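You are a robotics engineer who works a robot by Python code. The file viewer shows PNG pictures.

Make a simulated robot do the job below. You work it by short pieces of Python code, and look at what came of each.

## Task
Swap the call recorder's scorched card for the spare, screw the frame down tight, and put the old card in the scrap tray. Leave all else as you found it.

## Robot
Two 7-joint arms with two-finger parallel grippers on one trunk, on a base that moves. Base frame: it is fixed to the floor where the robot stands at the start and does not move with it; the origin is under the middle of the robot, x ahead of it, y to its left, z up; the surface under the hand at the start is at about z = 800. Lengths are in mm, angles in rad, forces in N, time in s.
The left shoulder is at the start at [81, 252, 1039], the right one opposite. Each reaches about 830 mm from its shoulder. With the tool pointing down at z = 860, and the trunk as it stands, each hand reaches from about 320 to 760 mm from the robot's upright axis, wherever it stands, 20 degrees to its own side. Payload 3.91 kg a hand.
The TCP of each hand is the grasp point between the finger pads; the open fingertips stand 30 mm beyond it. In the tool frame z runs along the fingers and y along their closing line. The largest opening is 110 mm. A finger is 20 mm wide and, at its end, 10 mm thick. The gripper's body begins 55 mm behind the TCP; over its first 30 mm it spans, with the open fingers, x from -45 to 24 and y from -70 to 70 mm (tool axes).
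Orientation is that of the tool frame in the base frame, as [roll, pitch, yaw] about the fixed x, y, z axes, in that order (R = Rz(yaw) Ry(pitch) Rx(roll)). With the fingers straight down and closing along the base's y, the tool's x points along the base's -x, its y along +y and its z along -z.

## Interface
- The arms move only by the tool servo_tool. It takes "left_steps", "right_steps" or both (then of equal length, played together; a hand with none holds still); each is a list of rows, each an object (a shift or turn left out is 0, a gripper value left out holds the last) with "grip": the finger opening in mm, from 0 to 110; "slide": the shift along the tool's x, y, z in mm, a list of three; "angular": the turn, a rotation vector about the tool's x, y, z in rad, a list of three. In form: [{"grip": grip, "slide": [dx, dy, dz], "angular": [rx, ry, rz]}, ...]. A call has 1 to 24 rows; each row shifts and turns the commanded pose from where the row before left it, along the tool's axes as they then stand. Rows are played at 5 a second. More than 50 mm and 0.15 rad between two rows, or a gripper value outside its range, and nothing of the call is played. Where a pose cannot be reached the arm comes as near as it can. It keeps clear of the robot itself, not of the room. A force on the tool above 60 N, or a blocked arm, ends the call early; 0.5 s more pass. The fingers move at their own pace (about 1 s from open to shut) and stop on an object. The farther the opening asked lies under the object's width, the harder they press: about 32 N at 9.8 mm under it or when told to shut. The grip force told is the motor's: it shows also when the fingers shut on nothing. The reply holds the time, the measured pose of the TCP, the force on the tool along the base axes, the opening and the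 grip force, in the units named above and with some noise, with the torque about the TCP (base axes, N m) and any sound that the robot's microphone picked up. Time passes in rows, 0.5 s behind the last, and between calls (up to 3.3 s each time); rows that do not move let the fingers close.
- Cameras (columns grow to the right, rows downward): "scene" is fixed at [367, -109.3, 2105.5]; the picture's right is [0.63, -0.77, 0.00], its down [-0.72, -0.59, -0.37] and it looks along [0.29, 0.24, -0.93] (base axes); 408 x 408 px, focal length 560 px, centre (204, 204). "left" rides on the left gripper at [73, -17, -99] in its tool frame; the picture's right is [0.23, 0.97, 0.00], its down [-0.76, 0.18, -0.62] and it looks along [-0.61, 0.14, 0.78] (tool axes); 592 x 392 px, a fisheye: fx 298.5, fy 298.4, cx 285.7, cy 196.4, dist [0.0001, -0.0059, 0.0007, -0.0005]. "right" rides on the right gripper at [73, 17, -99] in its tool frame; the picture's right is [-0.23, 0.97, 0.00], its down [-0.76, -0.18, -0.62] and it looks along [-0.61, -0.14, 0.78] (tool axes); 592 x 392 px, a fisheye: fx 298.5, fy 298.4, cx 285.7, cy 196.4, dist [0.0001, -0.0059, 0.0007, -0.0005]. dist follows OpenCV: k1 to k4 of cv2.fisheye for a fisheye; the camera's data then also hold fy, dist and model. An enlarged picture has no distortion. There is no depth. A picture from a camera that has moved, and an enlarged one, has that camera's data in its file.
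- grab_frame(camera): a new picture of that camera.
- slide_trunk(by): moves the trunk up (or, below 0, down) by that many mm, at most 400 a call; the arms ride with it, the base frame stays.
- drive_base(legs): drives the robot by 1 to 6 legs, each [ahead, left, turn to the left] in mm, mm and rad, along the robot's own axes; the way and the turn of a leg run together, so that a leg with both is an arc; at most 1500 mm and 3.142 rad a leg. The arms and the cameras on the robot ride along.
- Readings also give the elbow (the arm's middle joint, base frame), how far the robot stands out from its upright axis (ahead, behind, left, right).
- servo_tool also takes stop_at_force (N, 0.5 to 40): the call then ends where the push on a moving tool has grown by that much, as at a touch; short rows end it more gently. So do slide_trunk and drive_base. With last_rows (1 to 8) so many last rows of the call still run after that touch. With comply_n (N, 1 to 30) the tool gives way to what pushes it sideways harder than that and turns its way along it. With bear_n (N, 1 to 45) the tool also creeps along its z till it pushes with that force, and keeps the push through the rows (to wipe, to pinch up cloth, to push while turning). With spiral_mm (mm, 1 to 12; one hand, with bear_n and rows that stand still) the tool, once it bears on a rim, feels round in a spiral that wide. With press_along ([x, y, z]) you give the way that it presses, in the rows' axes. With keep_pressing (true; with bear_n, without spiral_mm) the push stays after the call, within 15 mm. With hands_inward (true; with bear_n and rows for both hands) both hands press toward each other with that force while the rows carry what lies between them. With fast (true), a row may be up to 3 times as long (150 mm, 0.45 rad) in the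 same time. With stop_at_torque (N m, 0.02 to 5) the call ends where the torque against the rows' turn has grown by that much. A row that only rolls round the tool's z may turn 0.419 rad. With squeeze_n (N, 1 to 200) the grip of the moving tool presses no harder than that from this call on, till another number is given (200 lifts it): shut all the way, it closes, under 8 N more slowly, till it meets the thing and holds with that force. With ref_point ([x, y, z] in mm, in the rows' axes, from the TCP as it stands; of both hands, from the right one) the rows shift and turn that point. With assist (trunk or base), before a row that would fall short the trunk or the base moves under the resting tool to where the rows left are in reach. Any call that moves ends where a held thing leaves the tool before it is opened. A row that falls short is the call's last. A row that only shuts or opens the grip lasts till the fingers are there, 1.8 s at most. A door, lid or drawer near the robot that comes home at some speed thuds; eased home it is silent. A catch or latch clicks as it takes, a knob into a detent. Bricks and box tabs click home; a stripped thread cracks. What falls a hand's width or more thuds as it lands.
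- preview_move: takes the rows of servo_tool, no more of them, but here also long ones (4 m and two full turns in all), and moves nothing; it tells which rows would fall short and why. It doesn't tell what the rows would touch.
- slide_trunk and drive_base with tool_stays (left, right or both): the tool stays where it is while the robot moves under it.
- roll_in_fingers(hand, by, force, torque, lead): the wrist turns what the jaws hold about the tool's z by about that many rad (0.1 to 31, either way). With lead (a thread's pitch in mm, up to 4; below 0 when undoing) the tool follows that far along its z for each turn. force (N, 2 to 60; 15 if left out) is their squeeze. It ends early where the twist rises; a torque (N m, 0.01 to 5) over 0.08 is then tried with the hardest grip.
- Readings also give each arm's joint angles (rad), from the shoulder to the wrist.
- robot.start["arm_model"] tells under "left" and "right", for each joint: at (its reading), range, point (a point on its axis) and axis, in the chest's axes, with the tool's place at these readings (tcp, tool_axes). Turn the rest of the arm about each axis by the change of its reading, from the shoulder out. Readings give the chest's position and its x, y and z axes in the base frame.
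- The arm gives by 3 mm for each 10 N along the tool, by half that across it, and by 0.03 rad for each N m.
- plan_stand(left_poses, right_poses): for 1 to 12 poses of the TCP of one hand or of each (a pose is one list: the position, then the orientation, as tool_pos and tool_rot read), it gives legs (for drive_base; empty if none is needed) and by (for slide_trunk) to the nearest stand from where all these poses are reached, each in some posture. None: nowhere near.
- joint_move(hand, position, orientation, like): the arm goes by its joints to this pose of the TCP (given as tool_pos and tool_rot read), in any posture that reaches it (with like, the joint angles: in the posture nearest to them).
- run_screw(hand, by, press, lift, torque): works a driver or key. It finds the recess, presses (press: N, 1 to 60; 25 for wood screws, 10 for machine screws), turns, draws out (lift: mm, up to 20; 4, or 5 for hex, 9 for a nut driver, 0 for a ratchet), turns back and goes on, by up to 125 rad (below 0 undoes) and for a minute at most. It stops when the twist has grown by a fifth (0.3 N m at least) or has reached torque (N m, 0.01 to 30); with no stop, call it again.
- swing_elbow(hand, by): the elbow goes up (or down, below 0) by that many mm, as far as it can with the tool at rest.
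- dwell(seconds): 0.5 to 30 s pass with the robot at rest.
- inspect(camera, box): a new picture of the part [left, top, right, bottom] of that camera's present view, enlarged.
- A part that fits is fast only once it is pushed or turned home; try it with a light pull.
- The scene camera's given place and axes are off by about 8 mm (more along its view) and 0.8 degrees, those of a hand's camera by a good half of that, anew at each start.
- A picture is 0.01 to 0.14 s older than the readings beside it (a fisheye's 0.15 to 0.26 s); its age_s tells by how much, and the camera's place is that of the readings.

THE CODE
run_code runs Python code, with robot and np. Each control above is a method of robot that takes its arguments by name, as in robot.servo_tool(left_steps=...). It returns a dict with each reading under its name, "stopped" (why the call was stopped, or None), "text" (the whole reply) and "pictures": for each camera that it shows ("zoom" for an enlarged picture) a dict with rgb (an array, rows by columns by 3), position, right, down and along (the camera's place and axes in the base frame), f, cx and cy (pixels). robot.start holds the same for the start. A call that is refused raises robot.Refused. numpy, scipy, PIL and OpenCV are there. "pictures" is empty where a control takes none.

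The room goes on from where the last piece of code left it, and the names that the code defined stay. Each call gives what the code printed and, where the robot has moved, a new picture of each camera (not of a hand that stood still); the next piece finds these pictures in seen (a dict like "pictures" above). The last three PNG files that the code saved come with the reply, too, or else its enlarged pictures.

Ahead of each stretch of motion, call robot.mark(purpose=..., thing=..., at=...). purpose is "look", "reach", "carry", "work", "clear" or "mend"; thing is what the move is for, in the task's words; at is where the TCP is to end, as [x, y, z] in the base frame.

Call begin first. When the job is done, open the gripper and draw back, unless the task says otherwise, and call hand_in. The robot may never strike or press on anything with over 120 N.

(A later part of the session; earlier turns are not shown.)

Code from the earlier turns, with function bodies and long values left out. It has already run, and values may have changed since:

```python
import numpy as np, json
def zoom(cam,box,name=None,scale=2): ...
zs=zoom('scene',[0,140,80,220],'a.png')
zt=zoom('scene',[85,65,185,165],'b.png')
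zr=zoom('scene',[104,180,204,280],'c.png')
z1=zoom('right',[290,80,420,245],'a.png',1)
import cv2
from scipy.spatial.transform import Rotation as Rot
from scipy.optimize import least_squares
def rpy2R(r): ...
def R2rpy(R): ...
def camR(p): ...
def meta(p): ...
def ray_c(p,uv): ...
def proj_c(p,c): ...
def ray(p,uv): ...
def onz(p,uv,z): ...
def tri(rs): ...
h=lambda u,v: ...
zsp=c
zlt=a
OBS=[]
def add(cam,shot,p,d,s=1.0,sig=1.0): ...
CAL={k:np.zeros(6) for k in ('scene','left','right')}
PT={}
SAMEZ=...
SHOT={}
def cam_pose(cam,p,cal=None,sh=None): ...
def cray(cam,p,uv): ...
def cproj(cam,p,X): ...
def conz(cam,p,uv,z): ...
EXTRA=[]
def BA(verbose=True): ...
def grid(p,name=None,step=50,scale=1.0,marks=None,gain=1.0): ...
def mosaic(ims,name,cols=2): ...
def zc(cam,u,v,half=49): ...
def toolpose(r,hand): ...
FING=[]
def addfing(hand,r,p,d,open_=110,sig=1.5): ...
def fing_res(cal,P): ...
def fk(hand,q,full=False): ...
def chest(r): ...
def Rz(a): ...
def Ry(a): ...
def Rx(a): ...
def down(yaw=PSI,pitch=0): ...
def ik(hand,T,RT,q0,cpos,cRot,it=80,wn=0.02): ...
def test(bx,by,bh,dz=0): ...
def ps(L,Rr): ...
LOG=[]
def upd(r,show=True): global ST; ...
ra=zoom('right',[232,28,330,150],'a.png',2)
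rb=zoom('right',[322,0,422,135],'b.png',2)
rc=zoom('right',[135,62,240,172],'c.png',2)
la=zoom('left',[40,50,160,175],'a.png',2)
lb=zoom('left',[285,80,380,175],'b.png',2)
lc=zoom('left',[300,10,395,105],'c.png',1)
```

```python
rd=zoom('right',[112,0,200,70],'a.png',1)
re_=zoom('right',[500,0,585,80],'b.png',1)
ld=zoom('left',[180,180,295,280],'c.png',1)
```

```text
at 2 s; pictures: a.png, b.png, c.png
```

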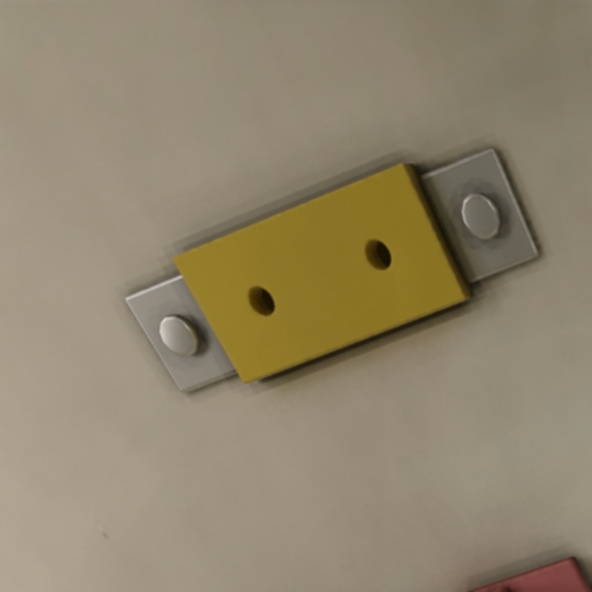

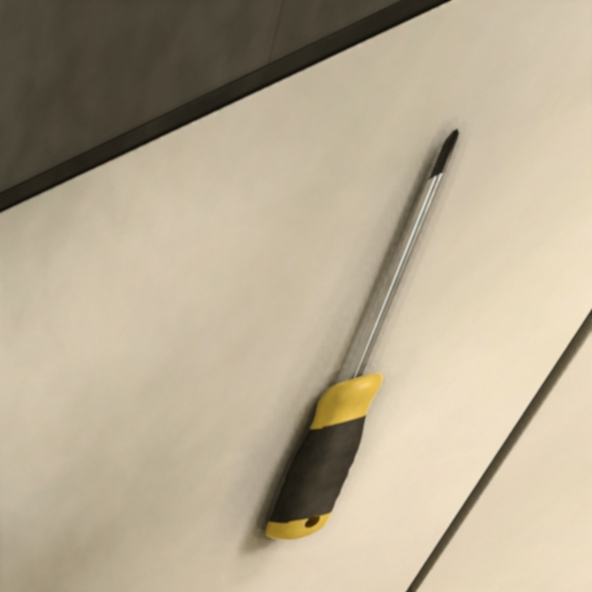

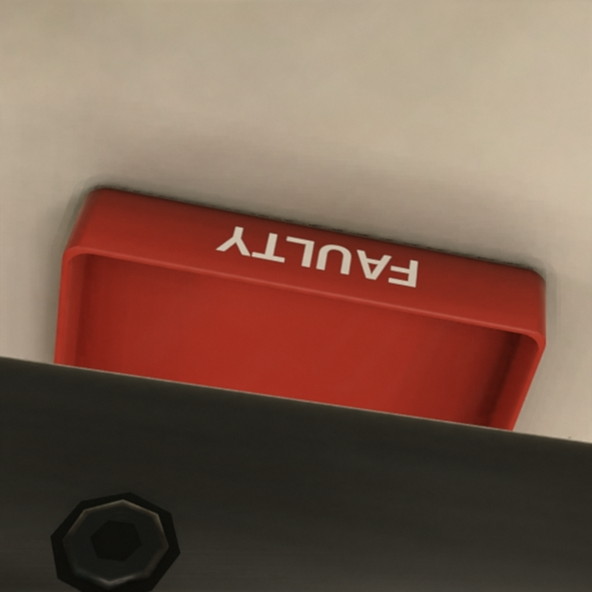

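```python
add('right','r1',ra,dict(NR=(181,171),wNR=(477,346),wFR=(666,958),FR=(542,1170),dot4=(638,391),sR=(472,719),holeFR=(583,1032),seamNR=(398,93),seamFR=(712,1126)),2,1.0)
add('right','r1',rb,dict(NL=(852,81),wNL=(657,374),wFL=(678,912),dot1=(537,490),dot2=(328,556),sL=(769,644),holeNL=(757,281),seamNL=(648,147)),2,1.0)
add('right','r1',rc,dict(spdot=(433,660),spNR=(250,528),spNL=(437,467),spFL=(802,1131),spFR=(646,1169),spbL=(962,534)),2,1.0)
add('right','r1',rd,dict(yR=(261,301),yL=(378,254),ybR=(177,336),ybL=(478,216),yNR=(174,258),yFR=(245,383),yFL=(466,298)),1,1.0)
add('right','r1',re_,dict(dtip=(457,129),dband=(436,176),dhole=(313,521),dneck=(358,377)),1,1.5)
add('left','l1',la,dict(NL=(638,439),wNL=(532,570),wFL=(668,943),FL=(823,1061),wFR=(31,853),dot1=(479,608),dot2=(301,580),sL=(665,791),holeNL=(600,545),seamNL=(481,417),seamFL=(706,1045),seamFR=(94,963),tabL=(1016,640)),2,1.0)
add('left','l1',lb,dict(dhole=(451,988),dneck=(669,221)),2,2)
add('left','l1',lc,dict(dtip=(349,100),dband=(327,179)),1,1.2)
add('left','l0',zlt,dict(dtip=(392,74)),1,2)
add('scene','s',zs,dict(dhole=(464,145),dneck=(252,442)),2,1.5)
add('scene','s',zr,dict(seamNL=(90,488),seamFL=(347,126),seamFR=(705,337),seamNR=(456,710)),2,0.8)
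add('scene','s',zt,dict(tNL=(72,358),tNR=(462,630)),2,2)
add('left','l1',ld,dict(tNL=(540,338),tNR=(68,252)),1,3)
# knob tops (centres) and handle tops
add('right','r1',ra,dict(k4=(704,677),k3=(958,602)),2,2)
add('right','r1',rb,dict(k1=(588,719),k2=(377,781),hN=(210,410)),2,2)
add('right','r1',rc,dict(ksp=(497,921)),2,3)
add('left','l1',la,dict(k1=(466,790),k2=(288,764)),2,3)
add('scene','s',zr,dict(k1=(262,312),k2=(352,365),k4=(532,472),hN=(287,549)),2,1.5)
add('scene','s',zsp,dict(ksp=(405,333)),2,1.5)
add('right','r0',z1,dict(ksp=(332,526)),1,2)
SAMEZ[0]+=['seamNL','seamNR','seamFL','seamFR']; SAMEZ.append(['k1','k2','k3','k4'])
BA()
```

```text
cost 510.01210158411277 n 136
scene [ 0.44 -9.66 10.21 11.95 -3.79  8.24] +- [3.05 2.87 1.79 2.35 2.46 1.57]
left [-2.85 -2.61  1.65 -2.19 -4.81  6.09] +- [0.31 0.37 0.38 2.06 1.52 1.95]
right [ 1.68  1.42  5.   -0.2   8.41  4.84] +- [0.34 0.33 0.42 2.05 1.79 1.25]
FL [686.37 357.63 903.86] [0.69 0.52 0.68]
FR [707.44 188.4  903.75] [0.74 0.51 0.68]
NL [560.71 342.71 903.7 ] [0.5  0.38 0.66]
NR [581.79 172.81 903.78] [0.53 0.43 0.68]
dband [461.11 617.47 814.52] [0.68 0.81 1.73]
dhole [630.85 632.25 839.25] [1.04 1.01 1.73]
dneck [543.19 619.63 829.23] [0.98 2.79 4.18]
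dot1 [601.32 306.68 899.47] [0.53 0.39 0.68]
dot2 [604.99 276.93 899.43] [0.54 0.41 0.69]
dot4 [612.29 217.54 899.38] [0.56 0.41 0.7 ]
dtip [445.72 615.39 814.72] [0.67 0.81 1.81]
hN [588.7  267.48 867.27] [ 3.9   4.82 27.21]
holeFR [687.86 197.77 903.77] [0.69 0.47 0.68]
holeNL [580.62 333.31 903.83] [0.5  0.38 0.66]
k1 [641.26 323.44 873.17] [ 4.52  4.61 15.38]
k2 [646.04 289.1  873.18] [ 4.92  3.14 15.38]
k3 [650.39 254.07 873.14] [ 5.06  1.51 15.38]
k4 [654.72 221.24 873.15] [ 5.3   1.19 15.38]
ksp [684.18  69.28 892.8 ] [1.77 0.98 3.79]
sL [625.08 338.37 907.83] [0.55 0.42 0.73]
sR [643.18 192.15 907.83] [0.61 0.44 0.76]
seamFL [689.48 333.16 903.8 ] [0.72 0.52 0.68]
seamFR [704.3  212.8  903.37] [0.72 0.49 0.72]
seamNL [563.77 318.11 903.72] [0.5  0.4  0.67]
seamNR [578.6  197.24 903.78] [0.51 0.41 0.68]
spFL [726.21  87.21 884.73] [0.83 0.59 0.81]
spFR [729.    62.16 884.64] [0.83 0.58 0.8 ]
spNL [629.12  75.6  884.64] [0.66 0.5  0.8 ]
spNR [632.22  50.15 884.59] [0.68 0.53 0.8 ]
spbL [674.4  111.88 801.29] [0.87 0.56 0.99]
spbR [684.47  28.55 801.27] [0.96 0.64 0.99]
spdot [651.83  65.29 884.73] [0.7  0.53 0.8 ]
tNL [799.38 625.69 845.37] [4.19 2.03 4.95]
tNR [806.53 466.08 841.52] [3.42 1.27 3.68]
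tabL [603.37 359.85 831.45] [20.77  3.05 23.04]
tabR [640.88 164.81 831.55] [ 4.85  4.87 23.04]
wFL [664.42 330.05 903.82] [0.62 0.47 0.68]
wFR [679.22 210.3  903.7 ] [0.66 0.47 0.68]
wNL [589.05 320.94 903.82] [0.51 0.39 0.66]
wNR [603.78 200.7  903.8 ] [0.54 0.42 0.68]
yFL [550.72  89.2  804.93] [0.69 0.54 0.97]
yFR [559.27  20.38 804.93] [0.74 0.62 0.97]
yL [537.93  70.78 805.02] [0.68 0.55 0.97]
yNR [529.97  16.55 804.83] [0.72 0.65 0.98]
yR [542.46  35.05 805.01] [0.71 0.59 0.97]
ybL [534.29  99.55 801.3 ] [0.66 0.54 0.98]
ybR [545.98   6.17 801.25] [0.74 0.63 0.99]
outl scene s yNR [-1.24 -2.35]
outl right r0 spNR [0.56 4.19]
outl left l0 tabL [3.89 5.82]
outl right r1 ybL [ 2.78 -0.91]
outl right r1 dneck [ 3.4 -3.3]
outl left l1 tabL [-26.74 -24.73]
outl left l1 dneck [-10.35   0.7 ]
outl left l0 dtip [0.04 3.57]
outl scene s tNL [-3.2   1.77]
outl scene s tNR [-3.07  0.38]
outl right r1 k4 [2.68 0.03]
outl right r1 hN [4.13 0.1 ]
outl right r1 ksp [ 8.85 -1.2 ]
outl left l1 k1 [39.67 -2.45]
outl left l1 k2 [40.51 -2.06]
outl scene s k1 [ 3.74 -0.95]
outl scene s k2 [7.39 0.77]
outl scene s k4 [14.36  4.71]
outl scene s hN [4.44 6.36]
outl scene s ksp [ 3.91 -0.68]
outl right r0 ksp [-1.26 -4.64]
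at 2 s; pictures: none, as the robot has not moved
```

```python
def reinit():
    for n in {o[3] for o in OBS}:
        ob=[o for o in OBS if o[3]==n]
        if len({(o[0],o[1]) for o in ob})>1: PT[n]=tri([cray(o[0],o[2],o[4]) for o in ob])[0]
        else: PT[n]=conz(ob[0][0],ob[0][2],ob[0][4],920 if n=='k3' else 801)
reinit(); BA(False); BA()
print(fing_res(CAL,None)); print(SHOT)
```

```text
cost 80.87470174798605 n 136
scene [ 1.88 -5.29 13.21 14.44 -4.86 11.01] +- [2.82 2.63 1.59 2.17 2.29 1.46]
left [-2.36 -2.08  1.31  0.49 -7.45  3.99] +- [0.31 0.37 0.4  2.06 1.51 1.31]
right [ 2.99  1.07  4.58 -2.59  1.56  3.37] +- [0.29 0.33 0.39 1.99 1.48 1.21]
FL [686.13 356.8  903.9 ] [0.71 0.5  0.61]
FR [706.79 187.35 903.83] [0.74 0.48 0.61]
NL [560.55 341.87 903.69] [0.53 0.37 0.6 ]
NR [581.12 172.13 903.84] [0.55 0.41 0.61]
dband [461.2  619.   809.08] [0.69 0.76 1.52]
dhole [633.17 634.03 833.9 ] [1.02 0.94 1.59]
dneck [545.55 627.67 814.83] [0.83 0.91 1.7 ]
dot1 [600.99 305.84 899.76] [0.56 0.38 0.61]
dot2 [604.57 276.13 899.74] [0.57 0.4  0.62]
dot4 [611.73 216.75 899.76] [0.59 0.4  0.63]
dtip [445.42 617.01 808.63] [0.69 0.76 1.6 ]
hN [581.31 258.48 916.66] [0.99 1.   5.15]
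holeFR [687.23 196.79 903.85] [0.7  0.46 0.61]
holeNL [580.42 332.48 903.86] [0.54 0.37 0.59]
k1 [628.14 309.19 918.13] [0.72 0.56 0.92]
k2 [631.82 279.2  918.13] [0.73 0.56 0.92]
k3 [635.2  249.33 918.13] [0.75 0.57 0.94]
k4 [638.96 219.91 918.13] [0.73 0.55 0.93]
ksp [677.5   67.98 906.43] [0.9  0.61 1.29]
sL [624.87 337.52 907.85] [0.58 0.41 0.66]
sR [642.57 191.31 907.89] [0.63 0.43 0.69]
seamFL [689.21 332.39 903.85] [0.74 0.51 0.61]
seamFR [703.75 211.7  903.88] [0.73 0.49 0.61]
seamNL [563.52 317.32 903.76] [0.53 0.38 0.6 ]
seamNR [577.99 196.59 903.83] [0.54 0.39 0.61]
spFL [724.31  86.38 887.22] [0.8  0.55 0.7 ]
spFR [727.06  61.41 887.14] [0.8  0.54 0.7 ]
spNL [627.66  75.14 887.11] [0.65 0.46 0.69]
spNR [630.68  49.75 887.07] [0.67 0.48 0.7 ]
spbL [672.56 111.   805.09] [0.84 0.52 0.83]
spbR [682.39  28.18 805.07] [0.92 0.58 0.83]
spdot [650.25  64.78 887.22] [0.68 0.48 0.7 ]
tNL [807.93 629.45 833.95] [2.19 1.5  2.69]
tNR [811.51 465.43 835.18] [1.79 0.98 2.09]
tabL [622.67 359.44 806.58] [0.97 0.55 1.19]
tabR [645.49 169.93 806.58] [0.86 0.61 1.21]
wFL [664.13 329.11 903.85] [0.65 0.44 0.61]
wFR [678.65 209.32 903.79] [0.68 0.45 0.61]
wNL [588.81 320.12 903.87] [0.55 0.37 0.6 ]
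wNR [603.19 199.98 903.86] [0.57 0.41 0.61]
yFL [549.6   88.85 808.63] [0.69 0.49 0.81]
yFR [557.91  20.3  808.65] [0.73 0.55 0.81]
yL [536.86  70.48 808.71] [0.68 0.49 0.8 ]
yNR [528.76  16.53 808.56] [0.71 0.57 0.81]
yR [541.26  34.91 808.73] [0.7  0.52 0.8 ]
ybL [533.28  99.05 805.07] [0.67 0.48 0.82]
ybR [544.67   6.16 805.07] [0.72 0.55 0.82]
outl right r0 spNR [-0.03  4.12]
[ 0.96 -1.51  1.08  0.32  0.17 -0.53 -1.1   0.49 -1.31 -0.19  0.64  1.87 -0.4  -0.4   0.19  0.74]
{'l0': array([-0.34, -0.04, -0.01,  0.03, -0.99,  1.19]), 'r0': array([-0.08,  0.14, -0.37, -0.49,  0.67, -0.24]), 'l1': array([ 0.03,  0.29, -0.1 , -0.3 ,  0.43, -1.5 ]), 'r1': array([ 0.3 , -0.68,  0.5 ,  1.03, -0.35,  0.47])}
at 2 s; pictures: none, as the robot has not moved
```

```python
W=tri([cray('left',lb,h(603,454)),cray('scene',zs,h(314,363)),cray('right',re_,(338,422))]); print('waist',W)
B=tri([cray('left',lb,h(461,932)),cray('scene',zs,h(467,173)),cray('right',re_,(298,518))]); print('rear',B)
pts=np.array([PT['dtip'],PT['dband'],PT['dneck'],W[0],B[0]]); m=pts.mean(0); ax=np.linalg.svd(pts-m)[2][0]; ax*=np.sign(ax[0]); print(ax.round(4),np.arctan2(ax[1],ax[0]),(pts-m)-np.outer((pts-m)@ax,ax))
DTIP=m+ax*((PT['dtip']-m)@ax); DAX=ax
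def on_axis(cam,p,uv):
    o,d=cray(cam,p,uv); X,_=tri([(o,d),(DTIP,DAX)]); s=(X-DTIP)@DAX; return round(s,1),round(np.linalg.norm(np.cross(DTIP+DAX*s-o,d)),1)
for uv in [(669,221),(575,212),(533,268),(763,295),(522,350),(735,385),(500,428),(707,480),(445,530),(690,600),(408,660),(665,715),(370,790),(620,860),(340,900),(583,965),(326,965),(565,1020),(435,1060)]: print(uv,on_axis('left',lb,h(*uv)))
c,cr=chest(ST)
G=DTIP+DAX*121; print('grip',G)
yaw=np.arctan2(ax[1],ax[0])
Tpre=np.array([G[0],G[1],905.])
qn=ik('left',Tpre,down(yaw),[2.0,1.2,-1.4,1.9,1.6,-1.6,0.8],c,cr); print(qn)
q0=np.array(ST['left_joint angles'])
for s in np.linspace(0,1,11):
    t,R,pp,_=fk('left',q0+(qn[0]-q0)*s,True); print(round(s,1),(c+cr@t).round(),(cr@R)[:,2],(c+cr@pp[3]).round())
```

```text
waist (array([570.82, 630.13, 816.65]), [np.float64(0.3), np.float64(0.5), np.float64(0.2)])
rear (array([632.02, 636.13, 819.94]), [np.float64(0.4), np.float64(0.9), np.float64(0.6)])
[0.99 0.1  0.06] 0.10172716258026503 [[ 0.01 -0.24  0.18]
 [ 0.01  0.14 -0.36]
 [-0.02  0.19  0.09]
 [-0.03  0.08  0.32]
 [ 0.03 -0.17 -0.23]]
(669, 221) (np.float64(100.5), np.float64(0.1))
(575, 212) (np.float64(101.9), np.float64(10.0))
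(533, 268) (np.float64(108.7), np.float64(12.9))
(763, 295) (np.float64(105.5), np.float64(12.3))
(522, 350) (np.float64(117.7), np.float64(11.7))
(735, 385) (np.float64(115.5), np.float64(12.3))
(500, 428) (np.float64(126.7), np.float64(11.8))
(707, 480) (np.float64(126.5), np.float64(12.4))
(445, 530) (np.float64(139.7), np.float64(14.8))
(690, 600) (np.float64(140.3), np.float64(14.7))
(408, 660) (np.float64(155.9), np.float64(15.1))
(665, 715) (np.float64(154.3), np.float64(15.9))
(370, 790) (np.float64(173.0), np.float64(15.5))
(620, 860) (np.float64(173.3), np.float64(16.0))
(340, 900) (np.float64(188.0), np.float64(15.6))
(583, 965) (np.float64(187.8), np.float64(15.6))
(326, 965) (np.float64(197.1), np.float64(15.2))
(565, 1020) (np.float64(195.6), np.float64(15.5))
(435, 1060) (np.float64(206.1), np.float64(1.4))
grip [565.54 629.52 816.  ]
(array([ 2.09,  1.43, -1.32,  2.09,  1.66, -1.74,  0.7 ]), np.float64(2.382173337059642e-13), np.float64(5.56621036109753e-16), np.float64(0.2701396748368323))
0.0 [ 516.  547. 1088.] [ 0.  0. -1.] [ 269.  724. 1221.]
0.1 [ 511.  586. 1078.] [ 0.03 -0.01 -1.  ] [ 243.  737. 1202.]
0.2 [ 505.  618. 1062.] [ 0.05 -0.03 -1.  ] [ 224.  748. 1179.]
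0.3 [ 502.  642. 1042.] [ 0.06 -0.06 -1.  ] [ 211.  757. 1152.]
0.4 [ 501.  658. 1018.] [ 0.06 -0.08 -0.99] [ 206.  765. 1126.]
0.5 [505. 665. 993.] [ 0.06 -0.11 -0.99] [ 209.  772. 1100.]
0.6 [513. 666. 969.] [ 0.05 -0.12 -0.99] [ 218.  776. 1077.]
0.7 [524. 660. 947.] [ 0.03 -0.12 -0.99] [ 234.  778. 1059.]
0.8 [537. 651. 929.] [ 0.02 -0.1  -0.99] [ 253.  779. 1046.]
0.9 [551. 640. 915.] [ 0.01 -0.06 -1.  ] [ 276.  778. 1040.]
1.0 [566. 630. 905.] [-0.  0. -1.] [ 299.  775. 1042.]
at 2 s; pictures: none, as the robot has not moved
```

```python
for uv in [(268,521),(328,514),(310,428),(366,417)]: print(uv,on_axis('right',re_,uv))
for uv in [(413,133),(522,214),(273,332),(356,394)]: print(uv,on_axis('scene',zs,h(*uv)))
qr0=np.array(ST['right_joint angles'])
for P in [(560,260),(600,280),(620,310),(580,310)]:
  for phi in (-0.9,-1.25,-1.57):
    R=down(phi,np.pi/2); T=np.array([P[0],P[1],1060.])-R[:,2]*19
    q,e,er,m=ik('left',T,R,qn[0],c,cr)
    q2,e2,er2,m2=ik('right',np.array([P[0],P[1],1114.]),down(phi+np.pi/2),qr0,c,cr)
    print(P,phi,q,round(e),round(m,2),'|',q2,round(e2),round(m2,2))
```

```text
(268, 521) (np.float64(187.4), np.float64(17.5))
(328, 514) (np.float64(188.7), np.float64(15.4))
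(310, 428) (np.float64(125.9), np.float64(13.2))
(366, 417) (np.float64(127.7), np.float64(13.2))
(413, 133) (np.float64(186.8), np.float64(15.9))
(522, 214) (np.float64(187.0), np.float64(17.0))
(273, 332) (np.float64(126.1), np.float64(12.3))
(356, 394) (np.float64(125.8), np.float64(12.5))
(560, 260) -0.9 [ 1.81  1.09 -1.1   2.51  0.34 -0.72  1.25] 122 0.0 | [ 2.71  0.08 -1.36  1.54 -1.01  1.8  -2.16] 0 0.2
(560, 260) -1.25 [ 1.87  1.12 -1.17  2.51  1.24 -0.2   0.38] 10 0.0 | [ 2.71  0.08 -1.37  1.54 -1.01  1.8  -1.81] 0 0.21
(560, 260) -1.57 [ 1.45  0.86 -0.65  2.3   2.18 -0.68 -0.62] 0 0.21 | [ 2.72  0.08 -1.38  1.54 -1.01  1.79 -1.49] 0 0.21
(600, 280) -0.9 [ 1.78  1.08 -1.06  2.51  0.43 -0.58  1.13] 52 0.0 | [ 2.71  0.01 -1.42  1.35 -1.05  1.81 -2.3 ] 0 0.19
(600, 280) -1.25 [ 1.68  1.08 -0.95  2.39  1.83 -0.3  -0.26] 0 0.12 | [ 2.72  0.01 -1.44  1.35 -1.04  1.8  -1.95] 0 0.2
(600, 280) -1.57 [ 1.41  0.78 -0.56  2.15  2.21 -0.83 -0.69] 0 0.36 | [ 2.72  0.01 -1.44  1.35 -1.04  1.8  -1.63] 0 0.21
(620, 310) -0.9 [ 1.77  1.18 -1.06  2.51  0.54 -0.42  1.04] 15 0.0 | [ 2.71 -0.1  -1.46  1.16 -1.07  1.82 -2.39] 0 0.18
(620, 310) -1.25 [ 1.5   1.07 -0.73  2.3   2.06 -0.44 -0.52] 0 0.21 | [ 2.72 -0.1  -1.47  1.16 -1.06  1.81 -2.04] 0 0.19
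(620, 310) -1.57 [ 1.38  0.78 -0.47  2.06  2.27 -0.95 -0.75] 0 0.46 | [ 2.72 -0.1  -1.48  1.16 -1.05  1.81 -1.72] 0 0.2
(580, 310) -0.9 [ 1.8   1.3  -1.09  2.51  0.41 -0.43  1.22] 85 0.0 | [ 2.72 -0.08 -1.4   1.31 -1.05  1.81 -2.25] 0 0.2
(580, 310) -1.25 [ 1.52  1.2  -0.78  2.44  2.1  -0.33 -0.5 ] 0 0.07 | [ 2.72 -0.08 -1.41  1.31 -1.04  1.8  -1.91] 0 0.21
(580, 310) -1.57 [ 1.33  0.88 -0.46  2.2   2.31 -0.86 -0.74] 0 0.31 | [ 2.73 -0.07 -1.42  1.31 -1.04  1.8  -1.59] 0 0.21
at 2 s; pictures: none, as the robot has not moved
```

```python
from scipy.spatial.transform import Slerp
def pose(hand): return toolpose(ST,hand)
def rows_from(t,R,poses):
    rows=[]
    for t2,R2,g in poses:
        row=dict(slide=[float(x) for x in R.T@(t2-t)],angular=[float(x) for x in Rot.from_matrix(R.T@R2).as_rotvec()])
        if g is not None: row['grip']=float(g)
        rows.append(row); t,R=t2,R2
    return rows
def path(t,R,g,wps,v=42,w=0.135,n=None,rnd=25,ease=True):
    """wps: (pos,R or None,grip or None); returns poses, corners rounded"""
    K=[(np.array(t,float),R,g)]
    for p,Q,gg in wps: K.append((np.array(p,float),K[-1][1] if Q is None else Q,K[-1][2] if gg is None else gg))
    cost=[max(np.linalg.norm(b[0]-a[0])/v,np.linalg.norm(Rot.from_matrix(a[1].T@b[1]).as_rotvec())/w,1e-3) for a,b in zip(K,K[1:])]
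    S=np.r_[0,np.cumsum(cost)]; P=np.array([k[0] for k in K]); G=np.array([k[2] for k in K],float)
    sl=Slerp(S,Rot.from_matrix([k[1] for k in K]))
    if n is None: n=int(np.ceil(S[-1]+(1.0 if ease else 0)))
    wt=np.ones(n)
    if ease and n>=3: wt[0]=0.6; wt[-1]=0.45
    ss=np.cumsum(wt)/wt.sum()*S[-1]; ss[-1]=S[-1]; out=[]
    for s in ss:
        hw=min(rnd/v,s,S[-1]-s); u=np.linspace(s-hw,s+hw,9)
        p=np.array([np.interp(u,S,P[:,i]).mean() for i in range(3)])
        out.append((p,sl(min(s,S[-1])).as_matrix(),float(np.interp(s,S,G))))
    return out
GRIP={'left':110.,'right':110.}
def mk(hand,wps,**kw):
    t,R=pose(hand); return rows_from(t,R,path(t,R,GRIP[hand],wps,**kw))
def brief(r,hands):
    s='t=%s stopped=%s'%(r['time_s'],r['stopped'])
    for hd in hands: s+='\n %s pos %s rot %s F %s M %s w %s gf %s q %s el %s'%(hd,r[hd+'_tool_pos'],r[hd+'_tool_rot'],r[hd+'_wrist_force'],r[hd+'_torque'],r[hd+'_grip_width'],r[hd+'_finger_force'],r[hd+'_joint angles'],r[hd+'_elbow'])
    known=('time_s','left_','right_','trunk travel','robot x','stands out','chest')
    for l in r['text'].split('\n'):
        if not l.startswith(known) or 'mean' in l: s+='\n  | '+l
    s+='\n  chest %s'%r['chest position']
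    print(s)
def servo(left=None,right=None,**kw):
    a={}
    if left: a['left_steps']=left
    if right: a['right_steps']=right
    r=robot.servo_tool(**a,**kw); upd(r,False)
    for hd,rows in (('left',left),('right',right)):
        for row in rows or []:
            if 'grip' in row: GRIP[hd]=row['grip']
    brief(r,[hd for hd,x in (('left',left),('right',right)) if x]); return r
def prev(left=None,right=None):
    a={}
    if left: a['left_steps']=left
    if right: a['right_steps']=right
    print(robot.preview_move(**a)['text'])
DYAW=float(yaw)
robot.mark(purpose='reach',thing='screwdriver',at=[float(G[0]),float(G[1]),836.])
r=upd(robot.joint_move(hand='left',position=[float(x) for x in Tpre],orientation=[float(x) for x in R2rpy(down(DYAW))],like=[float(x) for x in qn[0]]))
```

```text
time_s: 6.3
left_tool_pos: [565.8, 629.6, 904.8]
left_tool_rot: [3.14, -0.003, -3.037]
left_wrist_force: [-0.5, 0.0, 0.6]
left_torque: [0.02, 0.0, -0.02]
left_grip_width: 110.0
left_finger_force: 0.0
left_joint angles: [1.936, 1.421, -1.152, 2.094, 1.644, -1.763, 0.712]
left_elbow: [303.3, 775.3, 1035.1]
right_tool_pos: [614.0, 213.9, 1105.7]
right_tool_rot: [3.141, -0.001, -3.074]
right_wrist_force: [-0.2, 1.3, 0.4]
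right_torque: [-0.04, -0.01, -0.03]
right_grip_width: 110.1
right_finger_force: 0.0
right_joint angles: [2.489, 0.166, -1.18, 1.552, -1.22, 2.0, -1.614]
right_elbow: [591.9, -60.6, 1157.1]
trunk travel left (down, up): [-300.0, 214.0]
robot x, y, heading: [182.0, 190.3, 0.064]
stands out: [485.0, 315.0, 647.0, 349.0]
chest position: [246.0, 194.7, 1050.6]
chest axes: [[0.8314, 0.0551, -0.5529], [-0.0661, 0.9978, 0.0], [0.5517, 0.0365, 0.8332]]
at 6 s; pictures: scene, left
```

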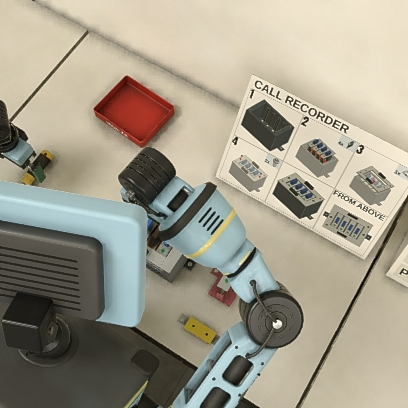

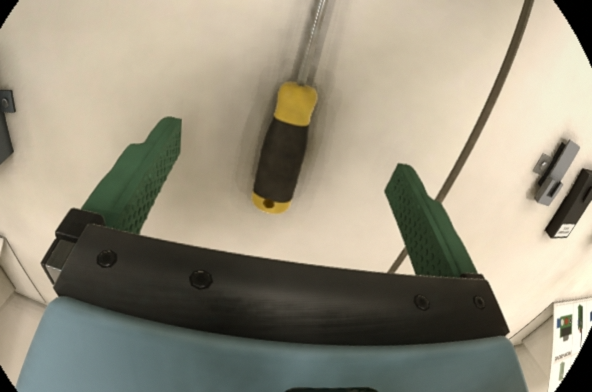

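```python
l2=zoom('left',[215,75,360,220])
mk_={n:cproj('left',l2,PT[n]) for n in ('dneck','dhole')}
for s in (110,126,150,188,206): mk_[str(s)]=cproj('left',l2,DTIP+DAX*s)
grid(l2,'a.png',scale=1.5,marks=mk_)
print(meta(l2))
for i in range(4):
    f=robot.grab_frame(camera='right'); print(f['pictures']['right']['position'],f['pictures']['right']['along'].round(4), list(f.keys()))
```

```text
{'position': array([ 496.1,  606.2, 1003.4]), 'right': array([-0.33,  0.94,  0.  ]), 'down': array([0.74, 0.25, 0.62]), 'along': array([ 0.59,  0.2 , -0.78]), 'f': 1125.8, 'cx': 288.0, 'cy': 498.5, 'age_s': 0.184}
[ 540.2  225.5 1203.6] [ 0.61 -0.1  -0.78] ['stopped', 'text', 'taken', 'pictures']
[ 540.2  225.5 1203.6] [ 0.61 -0.1  -0.78] ['stopped', 'text', 'taken', 'pictures']
[ 540.2  225.5 1203.6] [ 0.61 -0.1  -0.78] ['stopped', 'text', 'taken', 'pictures']
[ 540.2  225.5 1203.6] [ 0.61 -0.1  -0.78] ['stopped', 'text', 'taken', 'pictures']
at 6 s; pictures: a.png
```

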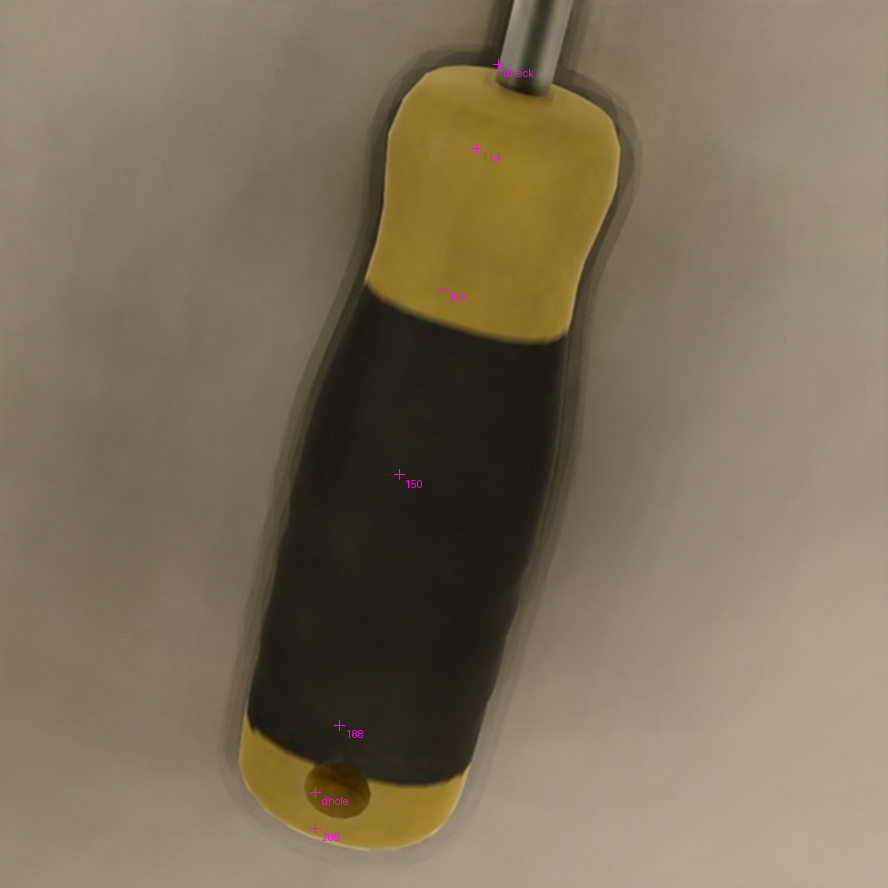

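```python
ra2=zoom('right',[232,28,330,150]); print(meta(ra)); print(meta(ra2))
def green(p,minA=150):
    a=p['rgb'].astype(float); g=a[...,1]-(a[...,0]+a[...,2])/2
    m=((g>45)&(a[...,1]>95)&(a[...,1]>1.6*a[...,0])).astype(np.uint8)
    n,lab,st,ce=cv2.connectedComponentsWithStats(m)
    return [(ce[i]+0.5,st[i,4]) for i in range(1,n) if st[i,4]>minA]
print(green(ra),green(ra2))
print(cproj('right',ra,PT['dot4']),cproj('right',ra2,PT['dot4']))
for L in LOG: print({k:L[k] for k in ('right_tool_pos','right_tool_rot','chest position')})
print(meta(la)['position'],meta(lb)['position'])
```

```text
{'position': array([ 538.9,  224.1, 1205.4]), 'right': array([0.16, 0.99, 0.  ]), 'down': array([ 0.77, -0.13,  0.62]), 'along': array([ 0.62, -0.1 , -0.78]), 'f': 1221.2, 'cx': 318.2, 'cy': 783.3, 'age_s': 0.207}
{'position': array([ 540.2,  225.5, 1203.6]), 'right': array([0.16, 0.99, 0.  ]), 'down': array([ 0.77, -0.13,  0.62]), 'along': array([ 0.61, -0.1 , -0.78]), 'f': 1221.2, 'cx': 318.2, 'cy': 783.3, 'age_s': 0.211}
[(array([577.04, 113.32]), np.int32(1288)), (array([319.03, 195.82]), np.int32(1362))] [(array([580.09, 114.2 ]), np.int32(1049)), (array([324.77, 196.4 ]), np.int32(1360))]
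[320.64 192.25] [313.9  190.22]
{'right_tool_pos': [613.2, 212.4, 1106.2], 'right_tool_rot': [3.139, 0.001, -3.074], 'chest position': [245.3, 192.6, 1049.5]}
{'right_tool_pos': [614.0, 213.9, 1105.7], 'right_tool_rot': [3.141, -0.001, -3.074], 'chest position': [246.0, 194.7, 1050.6]}
[ 445.1  527.4 1185.3] [ 445.1  527.4 1185.3]
at 6 s; pictures: 052_zoom.png
```

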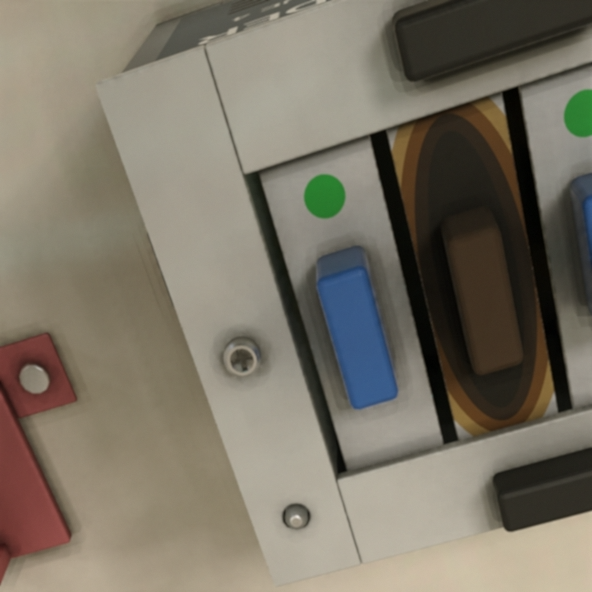

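```python
def ortho(R): U,_,V=np.linalg.svd(R); return U@V
MC={'left':(np.array([73.0,-17.1,-98.7]),ortho(np.array([[0.228,0.9737,0],[-0.7607,0.1781,-0.6241],[-0.6077,0.1423,0.7813]]).T)),
    'right':(np.array([73.0,17.1,-98.7]),ortho(np.array([[-0.228,0.9737,0],[-0.7607,-0.1781,-0.6241],[-0.6077,-0.1423,0.7813]]).T))}
def tool_of(hand,p):
    R=camR(p)@MC[hand][1].T; return np.array(p['position'])-R@MC[hand][0],R
FING[:]=[(f[0],)+tool_of(f[0],f[3])+f[3:] for f in FING]
import inspect as _i
SHS=np.array([.7,.7,.7,1.5,1.5,1.5])
def BA(verbose=True,show=None):
    names=sorted({o[3] for o in OBS}); shots=sorted({o[1] for o in OBS if o[0]!='scene'})
    for n in names:
        if n not in PT:
            ob=[o for o in OBS if o[3]==n]
            PT[n]=tri([cray(o[0],o[2],o[4]) for o in ob])[0] if len({o[1] for o in ob})>1 else conz(ob[0][0],ob[0][2],ob[0][4],900)
    cams=['scene','left','right']
    x0=np.concatenate([CAL[c] for c in cams]+[SHOT.get(s,np.zeros(6)) for s in shots]+[PT[n] for n in names])
    o1=18+6*len(shots); ni={n:i for i,n in enumerate(names)}; si={s:i for i,s in enumerate(shots)}
    R0=np.array([camR(o[2]) for o in OBS]); T0=np.array([o[2]['position'] for o in OBS]); ci=np.array([cams.index(o[0]) for o in OBS]); sx=np.array([si.get(o[1],len(shots)) if o[0]!='scene' else len(shots) for o in OBS]); pi=np.array([ni[o[3]] for o in OBS])
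    F=np.array([o[2]['f'] for o in OBS]); C=np.array([[o[2]['cx'],o[2]['cy']] for o in OBS]); UV=np.array([o[4] for o in OBS]); SG=np.array([o[5] for o in OBS])
    def f(x,parts=False):
        cal={c:x[6*i:6*i+6] for i,c in enumerate(cams)}; P=x[o1:].reshape(-1,3); S=x[18:o1].reshape(-1,6)
        cc=x[:18].reshape(3,6)[ci]+np.vstack([S,np.zeros(6)])[sx]
        Xc=Rot.from_rotvec(cc[:,3:]/1000).inv().apply(np.einsum('nji,nj->ni',R0,P[pi]-T0)-cc[:,:3])
        e=(C+F[:,None]*Xc[:,:2]/Xc[:,2:]-UV)/SG[:,None]
        if parts: return e
        res=[e.ravel(),cal['scene']/np.array([7,7,12,10,10,10])]
        for c in ('left','right'): res.append(cal[c]/np.array([3.5,3.5,3.5,6,6,6]))
        res.append((S/SHS).ravel())
        for g in SAMEZ:
            zz=np.array([P[ni[n],2] for n in g if n in ni])
            if len(zz)>1: res.append((zz-zz.mean())/0.15)
        res.append((P[:,2]-860)/1000)
        for e in EXTRA: res.append(np.atleast_1d(e(cal,lambda n:P[ni[n]])))
        return np.concatenate(res)
    s=least_squares(f,x0,max_nfev=15); s=least_squares(f,s.x,loss='soft_l1',f_scale=2.0,max_nfev=30)
    x=s.x; cov=np.linalg.pinv(s.jac.T@s.jac); sd=np.sqrt(np.diag(cov))
    for i,c in enumerate(cams): CAL[c]=x[6*i:6*i+6]
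    for n in names: PT[n]=x[o1+3*ni[n]:o1+3*ni[n]+3]
    for k in shots: SHOT[k]=x[18+6*si[k]:24+6*si[k]]
    if verbose:
        print('cost',round(s.cost,1),'n',len(OBS))
        for i,c in enumerate(cams): print(c,CAL[c],'+-',sd[6*i:6*i+6])
        for n in (show or names): print(n,PT[n],sd[o1+3*ni[n]:o1+3*ni[n]+3])
        for o,r in zip(OBS,f(x,True)):
            if np.linalg.norm(r)>3: print('outl',o[0],o[1],o[3],r)
sh=np.array([5.74,0.6])
add('right','r2',ra2,{n:np.array(uv)/2+sh for n,uv in dict(wNR=(477,346),wFR=(666,958),dot4=(638,391),sR=(472,719),holeFR=(583,1032)).items()},1,1.2)
add('left','l2',l2,dict(dhole=(337,790),dneck=(523,83),dwaist=(467,306),drear=(359,740)),1.5,2)
add('left','l1',lb,dict(dwaist=(603,454),drear=(461,932)),2,2); add('scene','s',zs,dict(dwaist=(314,363),drear=(467,173)),2,1.5); add('right','r1',re_,dict(dwaist=(338,422),drear=(298,518)),1,2)
BA(show=['dtip','dband','dneck','dwaist','drear','dhole','sL','sR','NL','FR','k3','ksp','yL','yR','ybL','tabL'])
for k,v in SHOT.items(): print(k,v)
print(fing_res(CAL,None))
def true_tool(hand,p,shot=None):
    "tool pose consistent with fitted points"
    sh=SHOT[shot] if shot else np.zeros(6)
    o,R=cam_pose(hand,p,sh=sh); o0,R0=cam_pose(hand,p); t,Rt=tool_of(hand,p)
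    D=R@R0.T; return o+D@(t-o0),D@Rt
print(true_tool('left',l2,'l2')[0],tool_of('left',l2)[0],pose('left')[0])
```

```text
cost 73.9 n 151
scene [ 1.34 -4.87  9.78 15.26 -4.21 11.03] +- [2.87 2.79 2.15 2.27 2.3  1.75]
left [-2.08 -1.63  1.35  2.8  -5.2   4.47] +- [0.35 0.42 0.39 2.51 1.88 1.6 ]
right [ 2.88  0.52  4.85 -1.4   0.42  2.64] +- [0.36 0.36 0.4  2.24 1.98 1.54]
dtip [445.01 620.14 805.04] [0.72 0.91 1.65]
dband [461.   622.13 805.58] [0.72 0.91 1.65]
dneck [546.33 631.13 811.15] [0.8  0.84 1.69]
dwaist [571.89 633.64 813.08] [0.92 0.86 1.72]
drear [633.46 639.49 817.85] [1.14 0.9  1.62]
dhole [634.32 637.31 829.99] [1.06 0.85 1.4 ]
sL [625.59 338.67 906.14] [0.64 0.54 0.86]
sR [643.34 192.08 906.16] [0.7  0.59 0.88]
NL [561.02 342.95 901.99] [0.57 0.5  0.8 ]
FR [707.73 188.08 902.08] [0.85 0.66 0.81]
k3 [635.91 250.24 916.47] [0.81 0.68 1.08]
ksp [678.56  68.14 904.39] [1.01 0.81 1.39]
yL [537.29  70.62 806.24] [0.79 0.71 1.08]
yR [541.71  34.9  806.25] [0.82 0.77 1.09]
ybL [533.69  99.3  802.56] [0.77 0.69 1.1 ]
tabL [623.28 360.76 804.2 ] [1.   0.65 1.39]
outl right r0 spNR [0.15 3.48]
l0 [-0.65 -0.2   0.01  0.12 -0.57  1.24]
r0 [-0.05  0.53 -0.87 -0.86  1.04  0.12]
l1 [ 0.9   0.87  0.09 -0.52  0.64 -0.96]
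r1 [ 1.61 -0.29  1.41  0.6   0.12  0.59]
l2 [-0.46 -0.81 -0.29  0.77 -0.4  -0.15]
r2 [-0.76 -0.18 -0.19  0.28 -1.14 -0.11]
[ 0.18 -1.03  0.37  1.03  0.32 -0.51 -0.9   0.73 -0.64 -0.71  1.21  1.27 -0.56 -0.69  0.09  0.4 ]
[565.81 630.07 904.06] [566.48 630.84 904.39] [565.8 629.6 904.8]
at 6 s; pictures: none, as the robot has not moved
```

```python
pts=np.array([PT[n] for n in ('dtip','dband','dneck','dwaist','drear')]); m=pts.mean(0); ax=np.linalg.svd(pts-m)[2][0]; ax*=np.sign(ax[0])
DTIP=m+ax*((PT['dtip']-m)@ax); DAX=ax; DYAW=float(np.arctan2(ax[1],ax[0])); G=DTIP+DAX*122; print(G,DYAW,ax)
CMD={'left':true_tool('left',l2,'l2'),'right':true_tool('right',ra2,'r2')}
CMD['left']=(CMD['left'][0],down(float(yaw)))
def mk(hand,wps,**kw):
    t,R=CMD[hand]; return rows_from(t,R,path(t,R,GRIP[hand],wps,**kw))
def apply_rows(t,R,rows):
    for row in rows:
        t=t+R@np.array(row.get('slide',[0,0,0])); R=R@Rot.from_rotvec(row.get('angular',[0,0,0])).as_matrix()
    return t,R
_servo=servo
def servo(left=None,right=None,**kw):
    r=_servo(left,right,**kw)
    for hd,rows in (('left',left),('right',right)):
        if rows:
            CMD[hd]=apply_rows(*CMD[hd],rows); t,R=pose(hd)
            print('  %s meas-cmd'%hd,t-CMD[hd][0],(Rot.from_matrix(R@CMD[hd][1].T).as_rotvec()*1000).round(1))
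    return r
def sync(hand): CMD[hand]=pose(hand)
DGRIP=np.array([G[0],G[1],834.])
rows=mk('left',[(DGRIP,down(DYAW),46)],v=30)+[dict(grip=0)]
r=servo(left=rows)
```

```text
[566.09 632.86 812.89] 0.10244068127856958 [0.99 0.1  0.07]
t=8.2 stopped=None
 left pos [565.2, 632.8, 832.9] rot [3.14, -0.001, -3.037] F [-0.1, 0.5, 0.8] M [-0.01, 0.02, -0.01] w 26.5 gf 32.4 q [1.874, 1.445, -1.323, 2.105, 1.524, -1.566, 0.695] el [294.4, 778.7, 1027.2]
  | left joints allow a turn about the tool's z of: [3.665, -2.269]
  chest [245.3, 194.6, 1052.0]
  left meas-cmd [-0.89 -0.06 -1.1 ] [1.5 1.2 2.2]
at 8 s; pictures: scene, left
```

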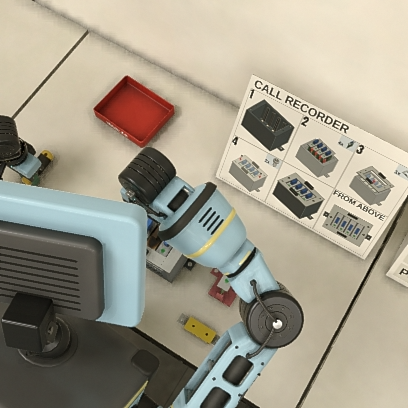

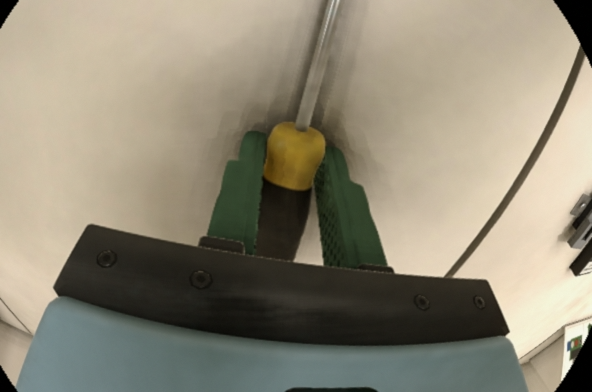

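```python
lg0=zoom('left',[195,0,395,200])
tg,Rg=CMD['left']
def tproj(hand,p,X):
    t,R=tool_of(hand,p); return cproj(hand,p,t+R@np.array(X,float))
def tray_(hand,p,uv):
    t,R=tool_of(hand,p); o,d=cray(hand,p,uv); return R.T@(o-t),R.T@d
dtipL=Rg.T@(DTIP-tg); daxL=Rg.T@DAX; print(dtipL,daxL)
grid(lg0,'a.png',scale=1.5,marks={str(s):tproj('left',lg0,dtipL+daxL*s) for s in (55,70,85,101,126,150)})
PHI=-1.5
RHO=down(PHI,np.pi/2-np.arcsin(-daxL[2])); HO=np.array([625.,305,1062]); THO=HO-RHO@(dtipL+daxL*122); print(THO,RHO@daxL)
sl=Slerp([0,1],Rot.from_matrix([Rg,RHO]))
wl=[(tg+[0,0,45],None,None),(np.array([590,560,1000.]),sl(0.4).as_matrix(),None),(np.array([615,420,1062.]),sl(0.85).as_matrix(),None),(THO,RHO,None)]
pl=path(tg,Rg,0,wl,w=0.135); print(len(pl))
for t,R,g in pl: print(t.round(),'tip',(t+R@dtipL).round(),'butt',(t+R@(dtipL+206*daxL)).round(),'cam',(t+R@[73,-17,-99]).round())
rl=rows_from(tg,Rg,pl)
RR=down(PHI+np.pi/2)
rr=mk('right',[(HO+[-62,-4,54],RR,58)],n=len(rl))
prev(rl,rr)
```

```text
[121.72   0.    29.35] [-1.    0.   -0.07]
[ 623.51  326.01 1063.43] [0. 0. 1.]
18
[566. 633. 858.] tip [445. 620. 829.] butt [650. 641. 843.] cam [495. 608. 957.]
[568. 627. 888.] tip [448. 618. 854.] butt [652. 632. 876.] cam [492. 609. 985.]
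[572. 616. 907.] tip [454. 614. 865.] butt [657. 613. 901.] cam [488. 610. 999.]
[575. 604. 926.] tip [462. 609. 874.] butt [660. 595. 928.] cam [ 485.  611. 1011.]
[579. 593. 945.] tip [470. 602. 884.] butt [662. 577. 954.] cam [ 483.  613. 1021.]
[583. 582. 964.] tip [480. 595. 894.] butt [664. 560. 981.] cam [ 483.  614. 1031.]
[587. 570. 983.] tip [491. 586. 904.] butt [ 664.  544. 1008.] cam [ 485.  615. 1039.]
[ 590.  557. 1000.] tip [503. 575. 912.] butt [ 663.  526. 1032.] cam [ 489.  613. 1044.]
[ 594.  538. 1010.] tip [515. 557. 914.] butt [ 661.  505. 1049.] cam [ 494.  605. 1042.]
[ 597.  519. 1018.] tip [528. 537. 916.] butt [ 659.  483. 1066.] cam [ 501.  595. 1039.]
[ 601.  499. 1027.] tip [541. 515. 918.] butt [ 655.  462. 1081.] cam [ 510.  583. 1034.]
[ 604.  480. 1036.] tip [554. 493. 922.] butt [ 651.  443. 1096.] cam [ 520.  571. 1030.]
[ 608.  460. 1044.] tip [568. 469. 926.] butt [ 647.  424. 1111.] cam [ 532.  557. 1026.]
[ 611.  441. 1053.] tip [581. 444. 931.] butt [ 642.  406. 1124.] cam [ 545.  542. 1023.]
[ 615.  418. 1060.] tip [594. 416. 937.] butt [ 637.  387. 1136.] cam [ 560.  522. 1019.]
[ 618.  383. 1063.] tip [607. 373. 938.] butt [ 632.  355. 1142.] cam [ 575.  487. 1010.]
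[ 622.  344. 1063.] tip [620. 326. 939.] butt [ 627.  320. 1145.] cam [ 592.  447. 1001.]
[ 624.  326. 1063.] tip [625. 305. 940.] butt [ 625.  305. 1146.] cam [599. 428. 997.]
every row is in reach
at 8 s; pictures: scene, a.png
```

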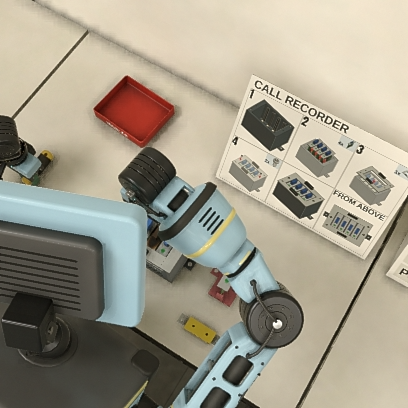

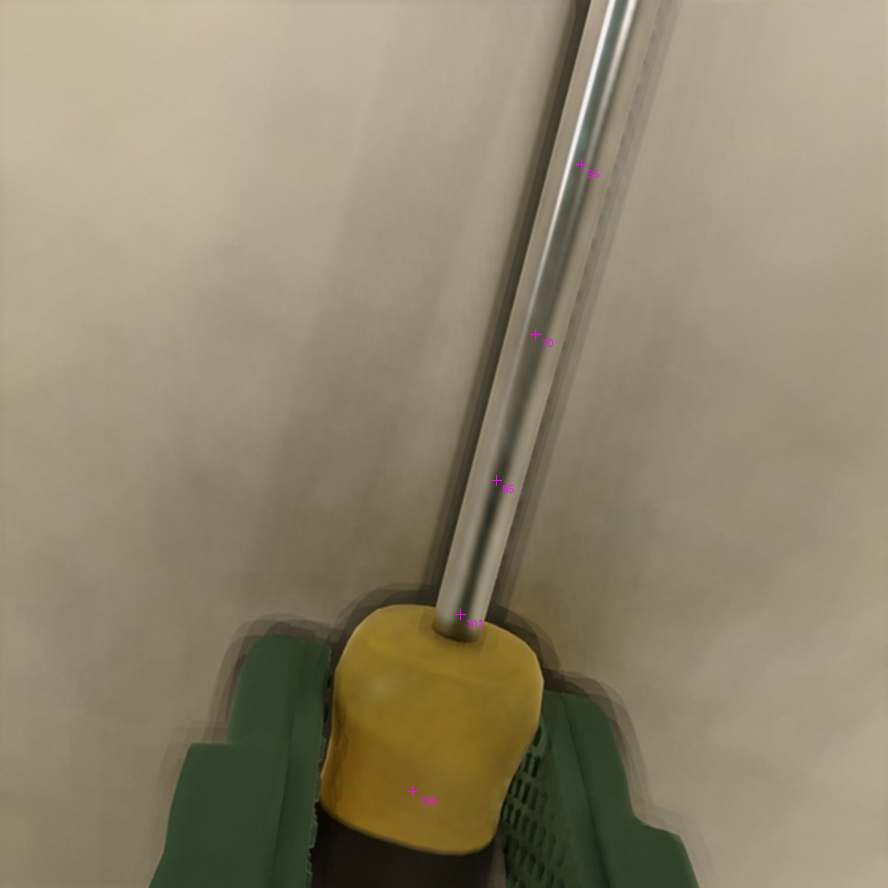

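```python
robot.mark(purpose='carry',thing='screwdriver',at=[float(x) for x in THO])
r=servo(left=rl,right=rr)
```

```text
t=12.7 stopped=None
 left pos [623.6, 325.7, 1064.5] rot [3.13, 1.503, 1.631] F [0.5, 0.2, -1.6] M [0.01, 0.03, 0.01] w 26.6 gf 32.0 q [1.745, 1.021, -0.946, 2.1, 2.519, -0.686, -0.923] el [412.9, 732.0, 976.8]
 right pos [562.9, 303.0, 1116.4] rot [3.14, 0.004, -3.077] F [0.5, 0.5, 0.4] M [0.0, -0.01, -0.01] w 58.1 gf 0.0 q [2.66, -0.052, -1.3, 1.403, -1.1, 1.861, -1.545] el [563.5, 9.7, 1206.7]
  | left joints allow a turn about the tool's z of: [2.443, -4.189]
  | right joints allow a turn about the tool's z of: [1.745, -1.396]
  chest [245.3, 195.0, 1050.1]
  left meas-cmd [ 0.09 -0.31  1.07] [ 0.2 -0.8  1. ]
  right meas-cmd [-0.1  2.   0.4] [ 1.9 -3.9 -6.2]
at 13 s; pictures: scene, right, left
```

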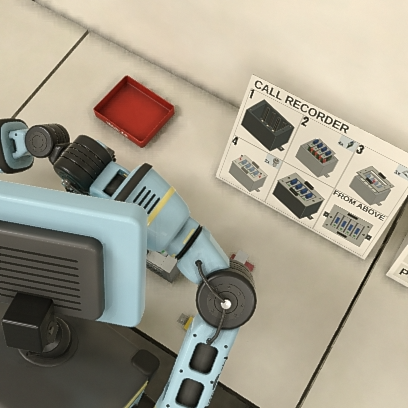

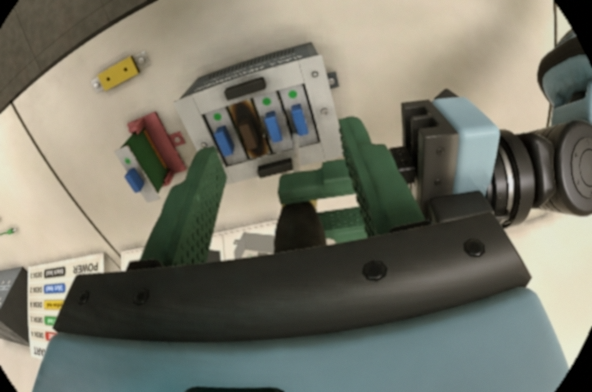

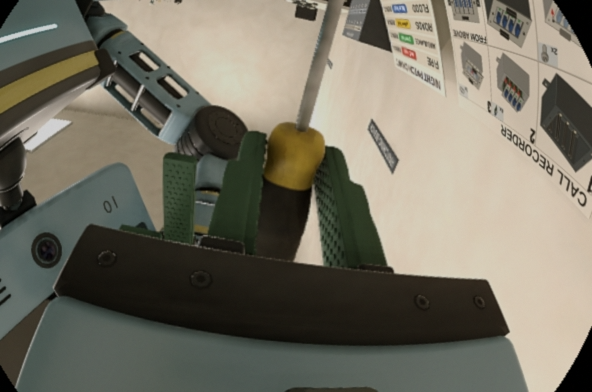

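```python
lg1=zoom('left',[195,0,395,200])
grid(lg1,'a.png',scale=1.0,marks={str(s):tproj('left',lg1,dtipL+daxL*s) for s in (55,70,85,101,126,150)})
rh=zoom('right',[240,135,365,260])
tl,Rl=CMD['left']
grid(rh,'b.png',scale=1.6,gain=1.3,marks={str(s):cproj('right',rh,tl+Rl@(dtipL+daxL*s)) for s in (0,16,55,101,126,150,170)})
print(tool_of('right',rh)[0],R2rpy(tool_of('right',rh)[1]).round(4).tolist(),pose('right')[0],CMD['right'][0])
r3=zoom('right',[205,45,345,185],'c.png',2)
```

```text
[ 561.64  302.08 1118.08] [3.1413, 0.0038, -3.076] [ 562.9  303.  1116.4] [ 563.  301. 1116.]
at 13 s; pictures: a.png, b.png, c.png
```

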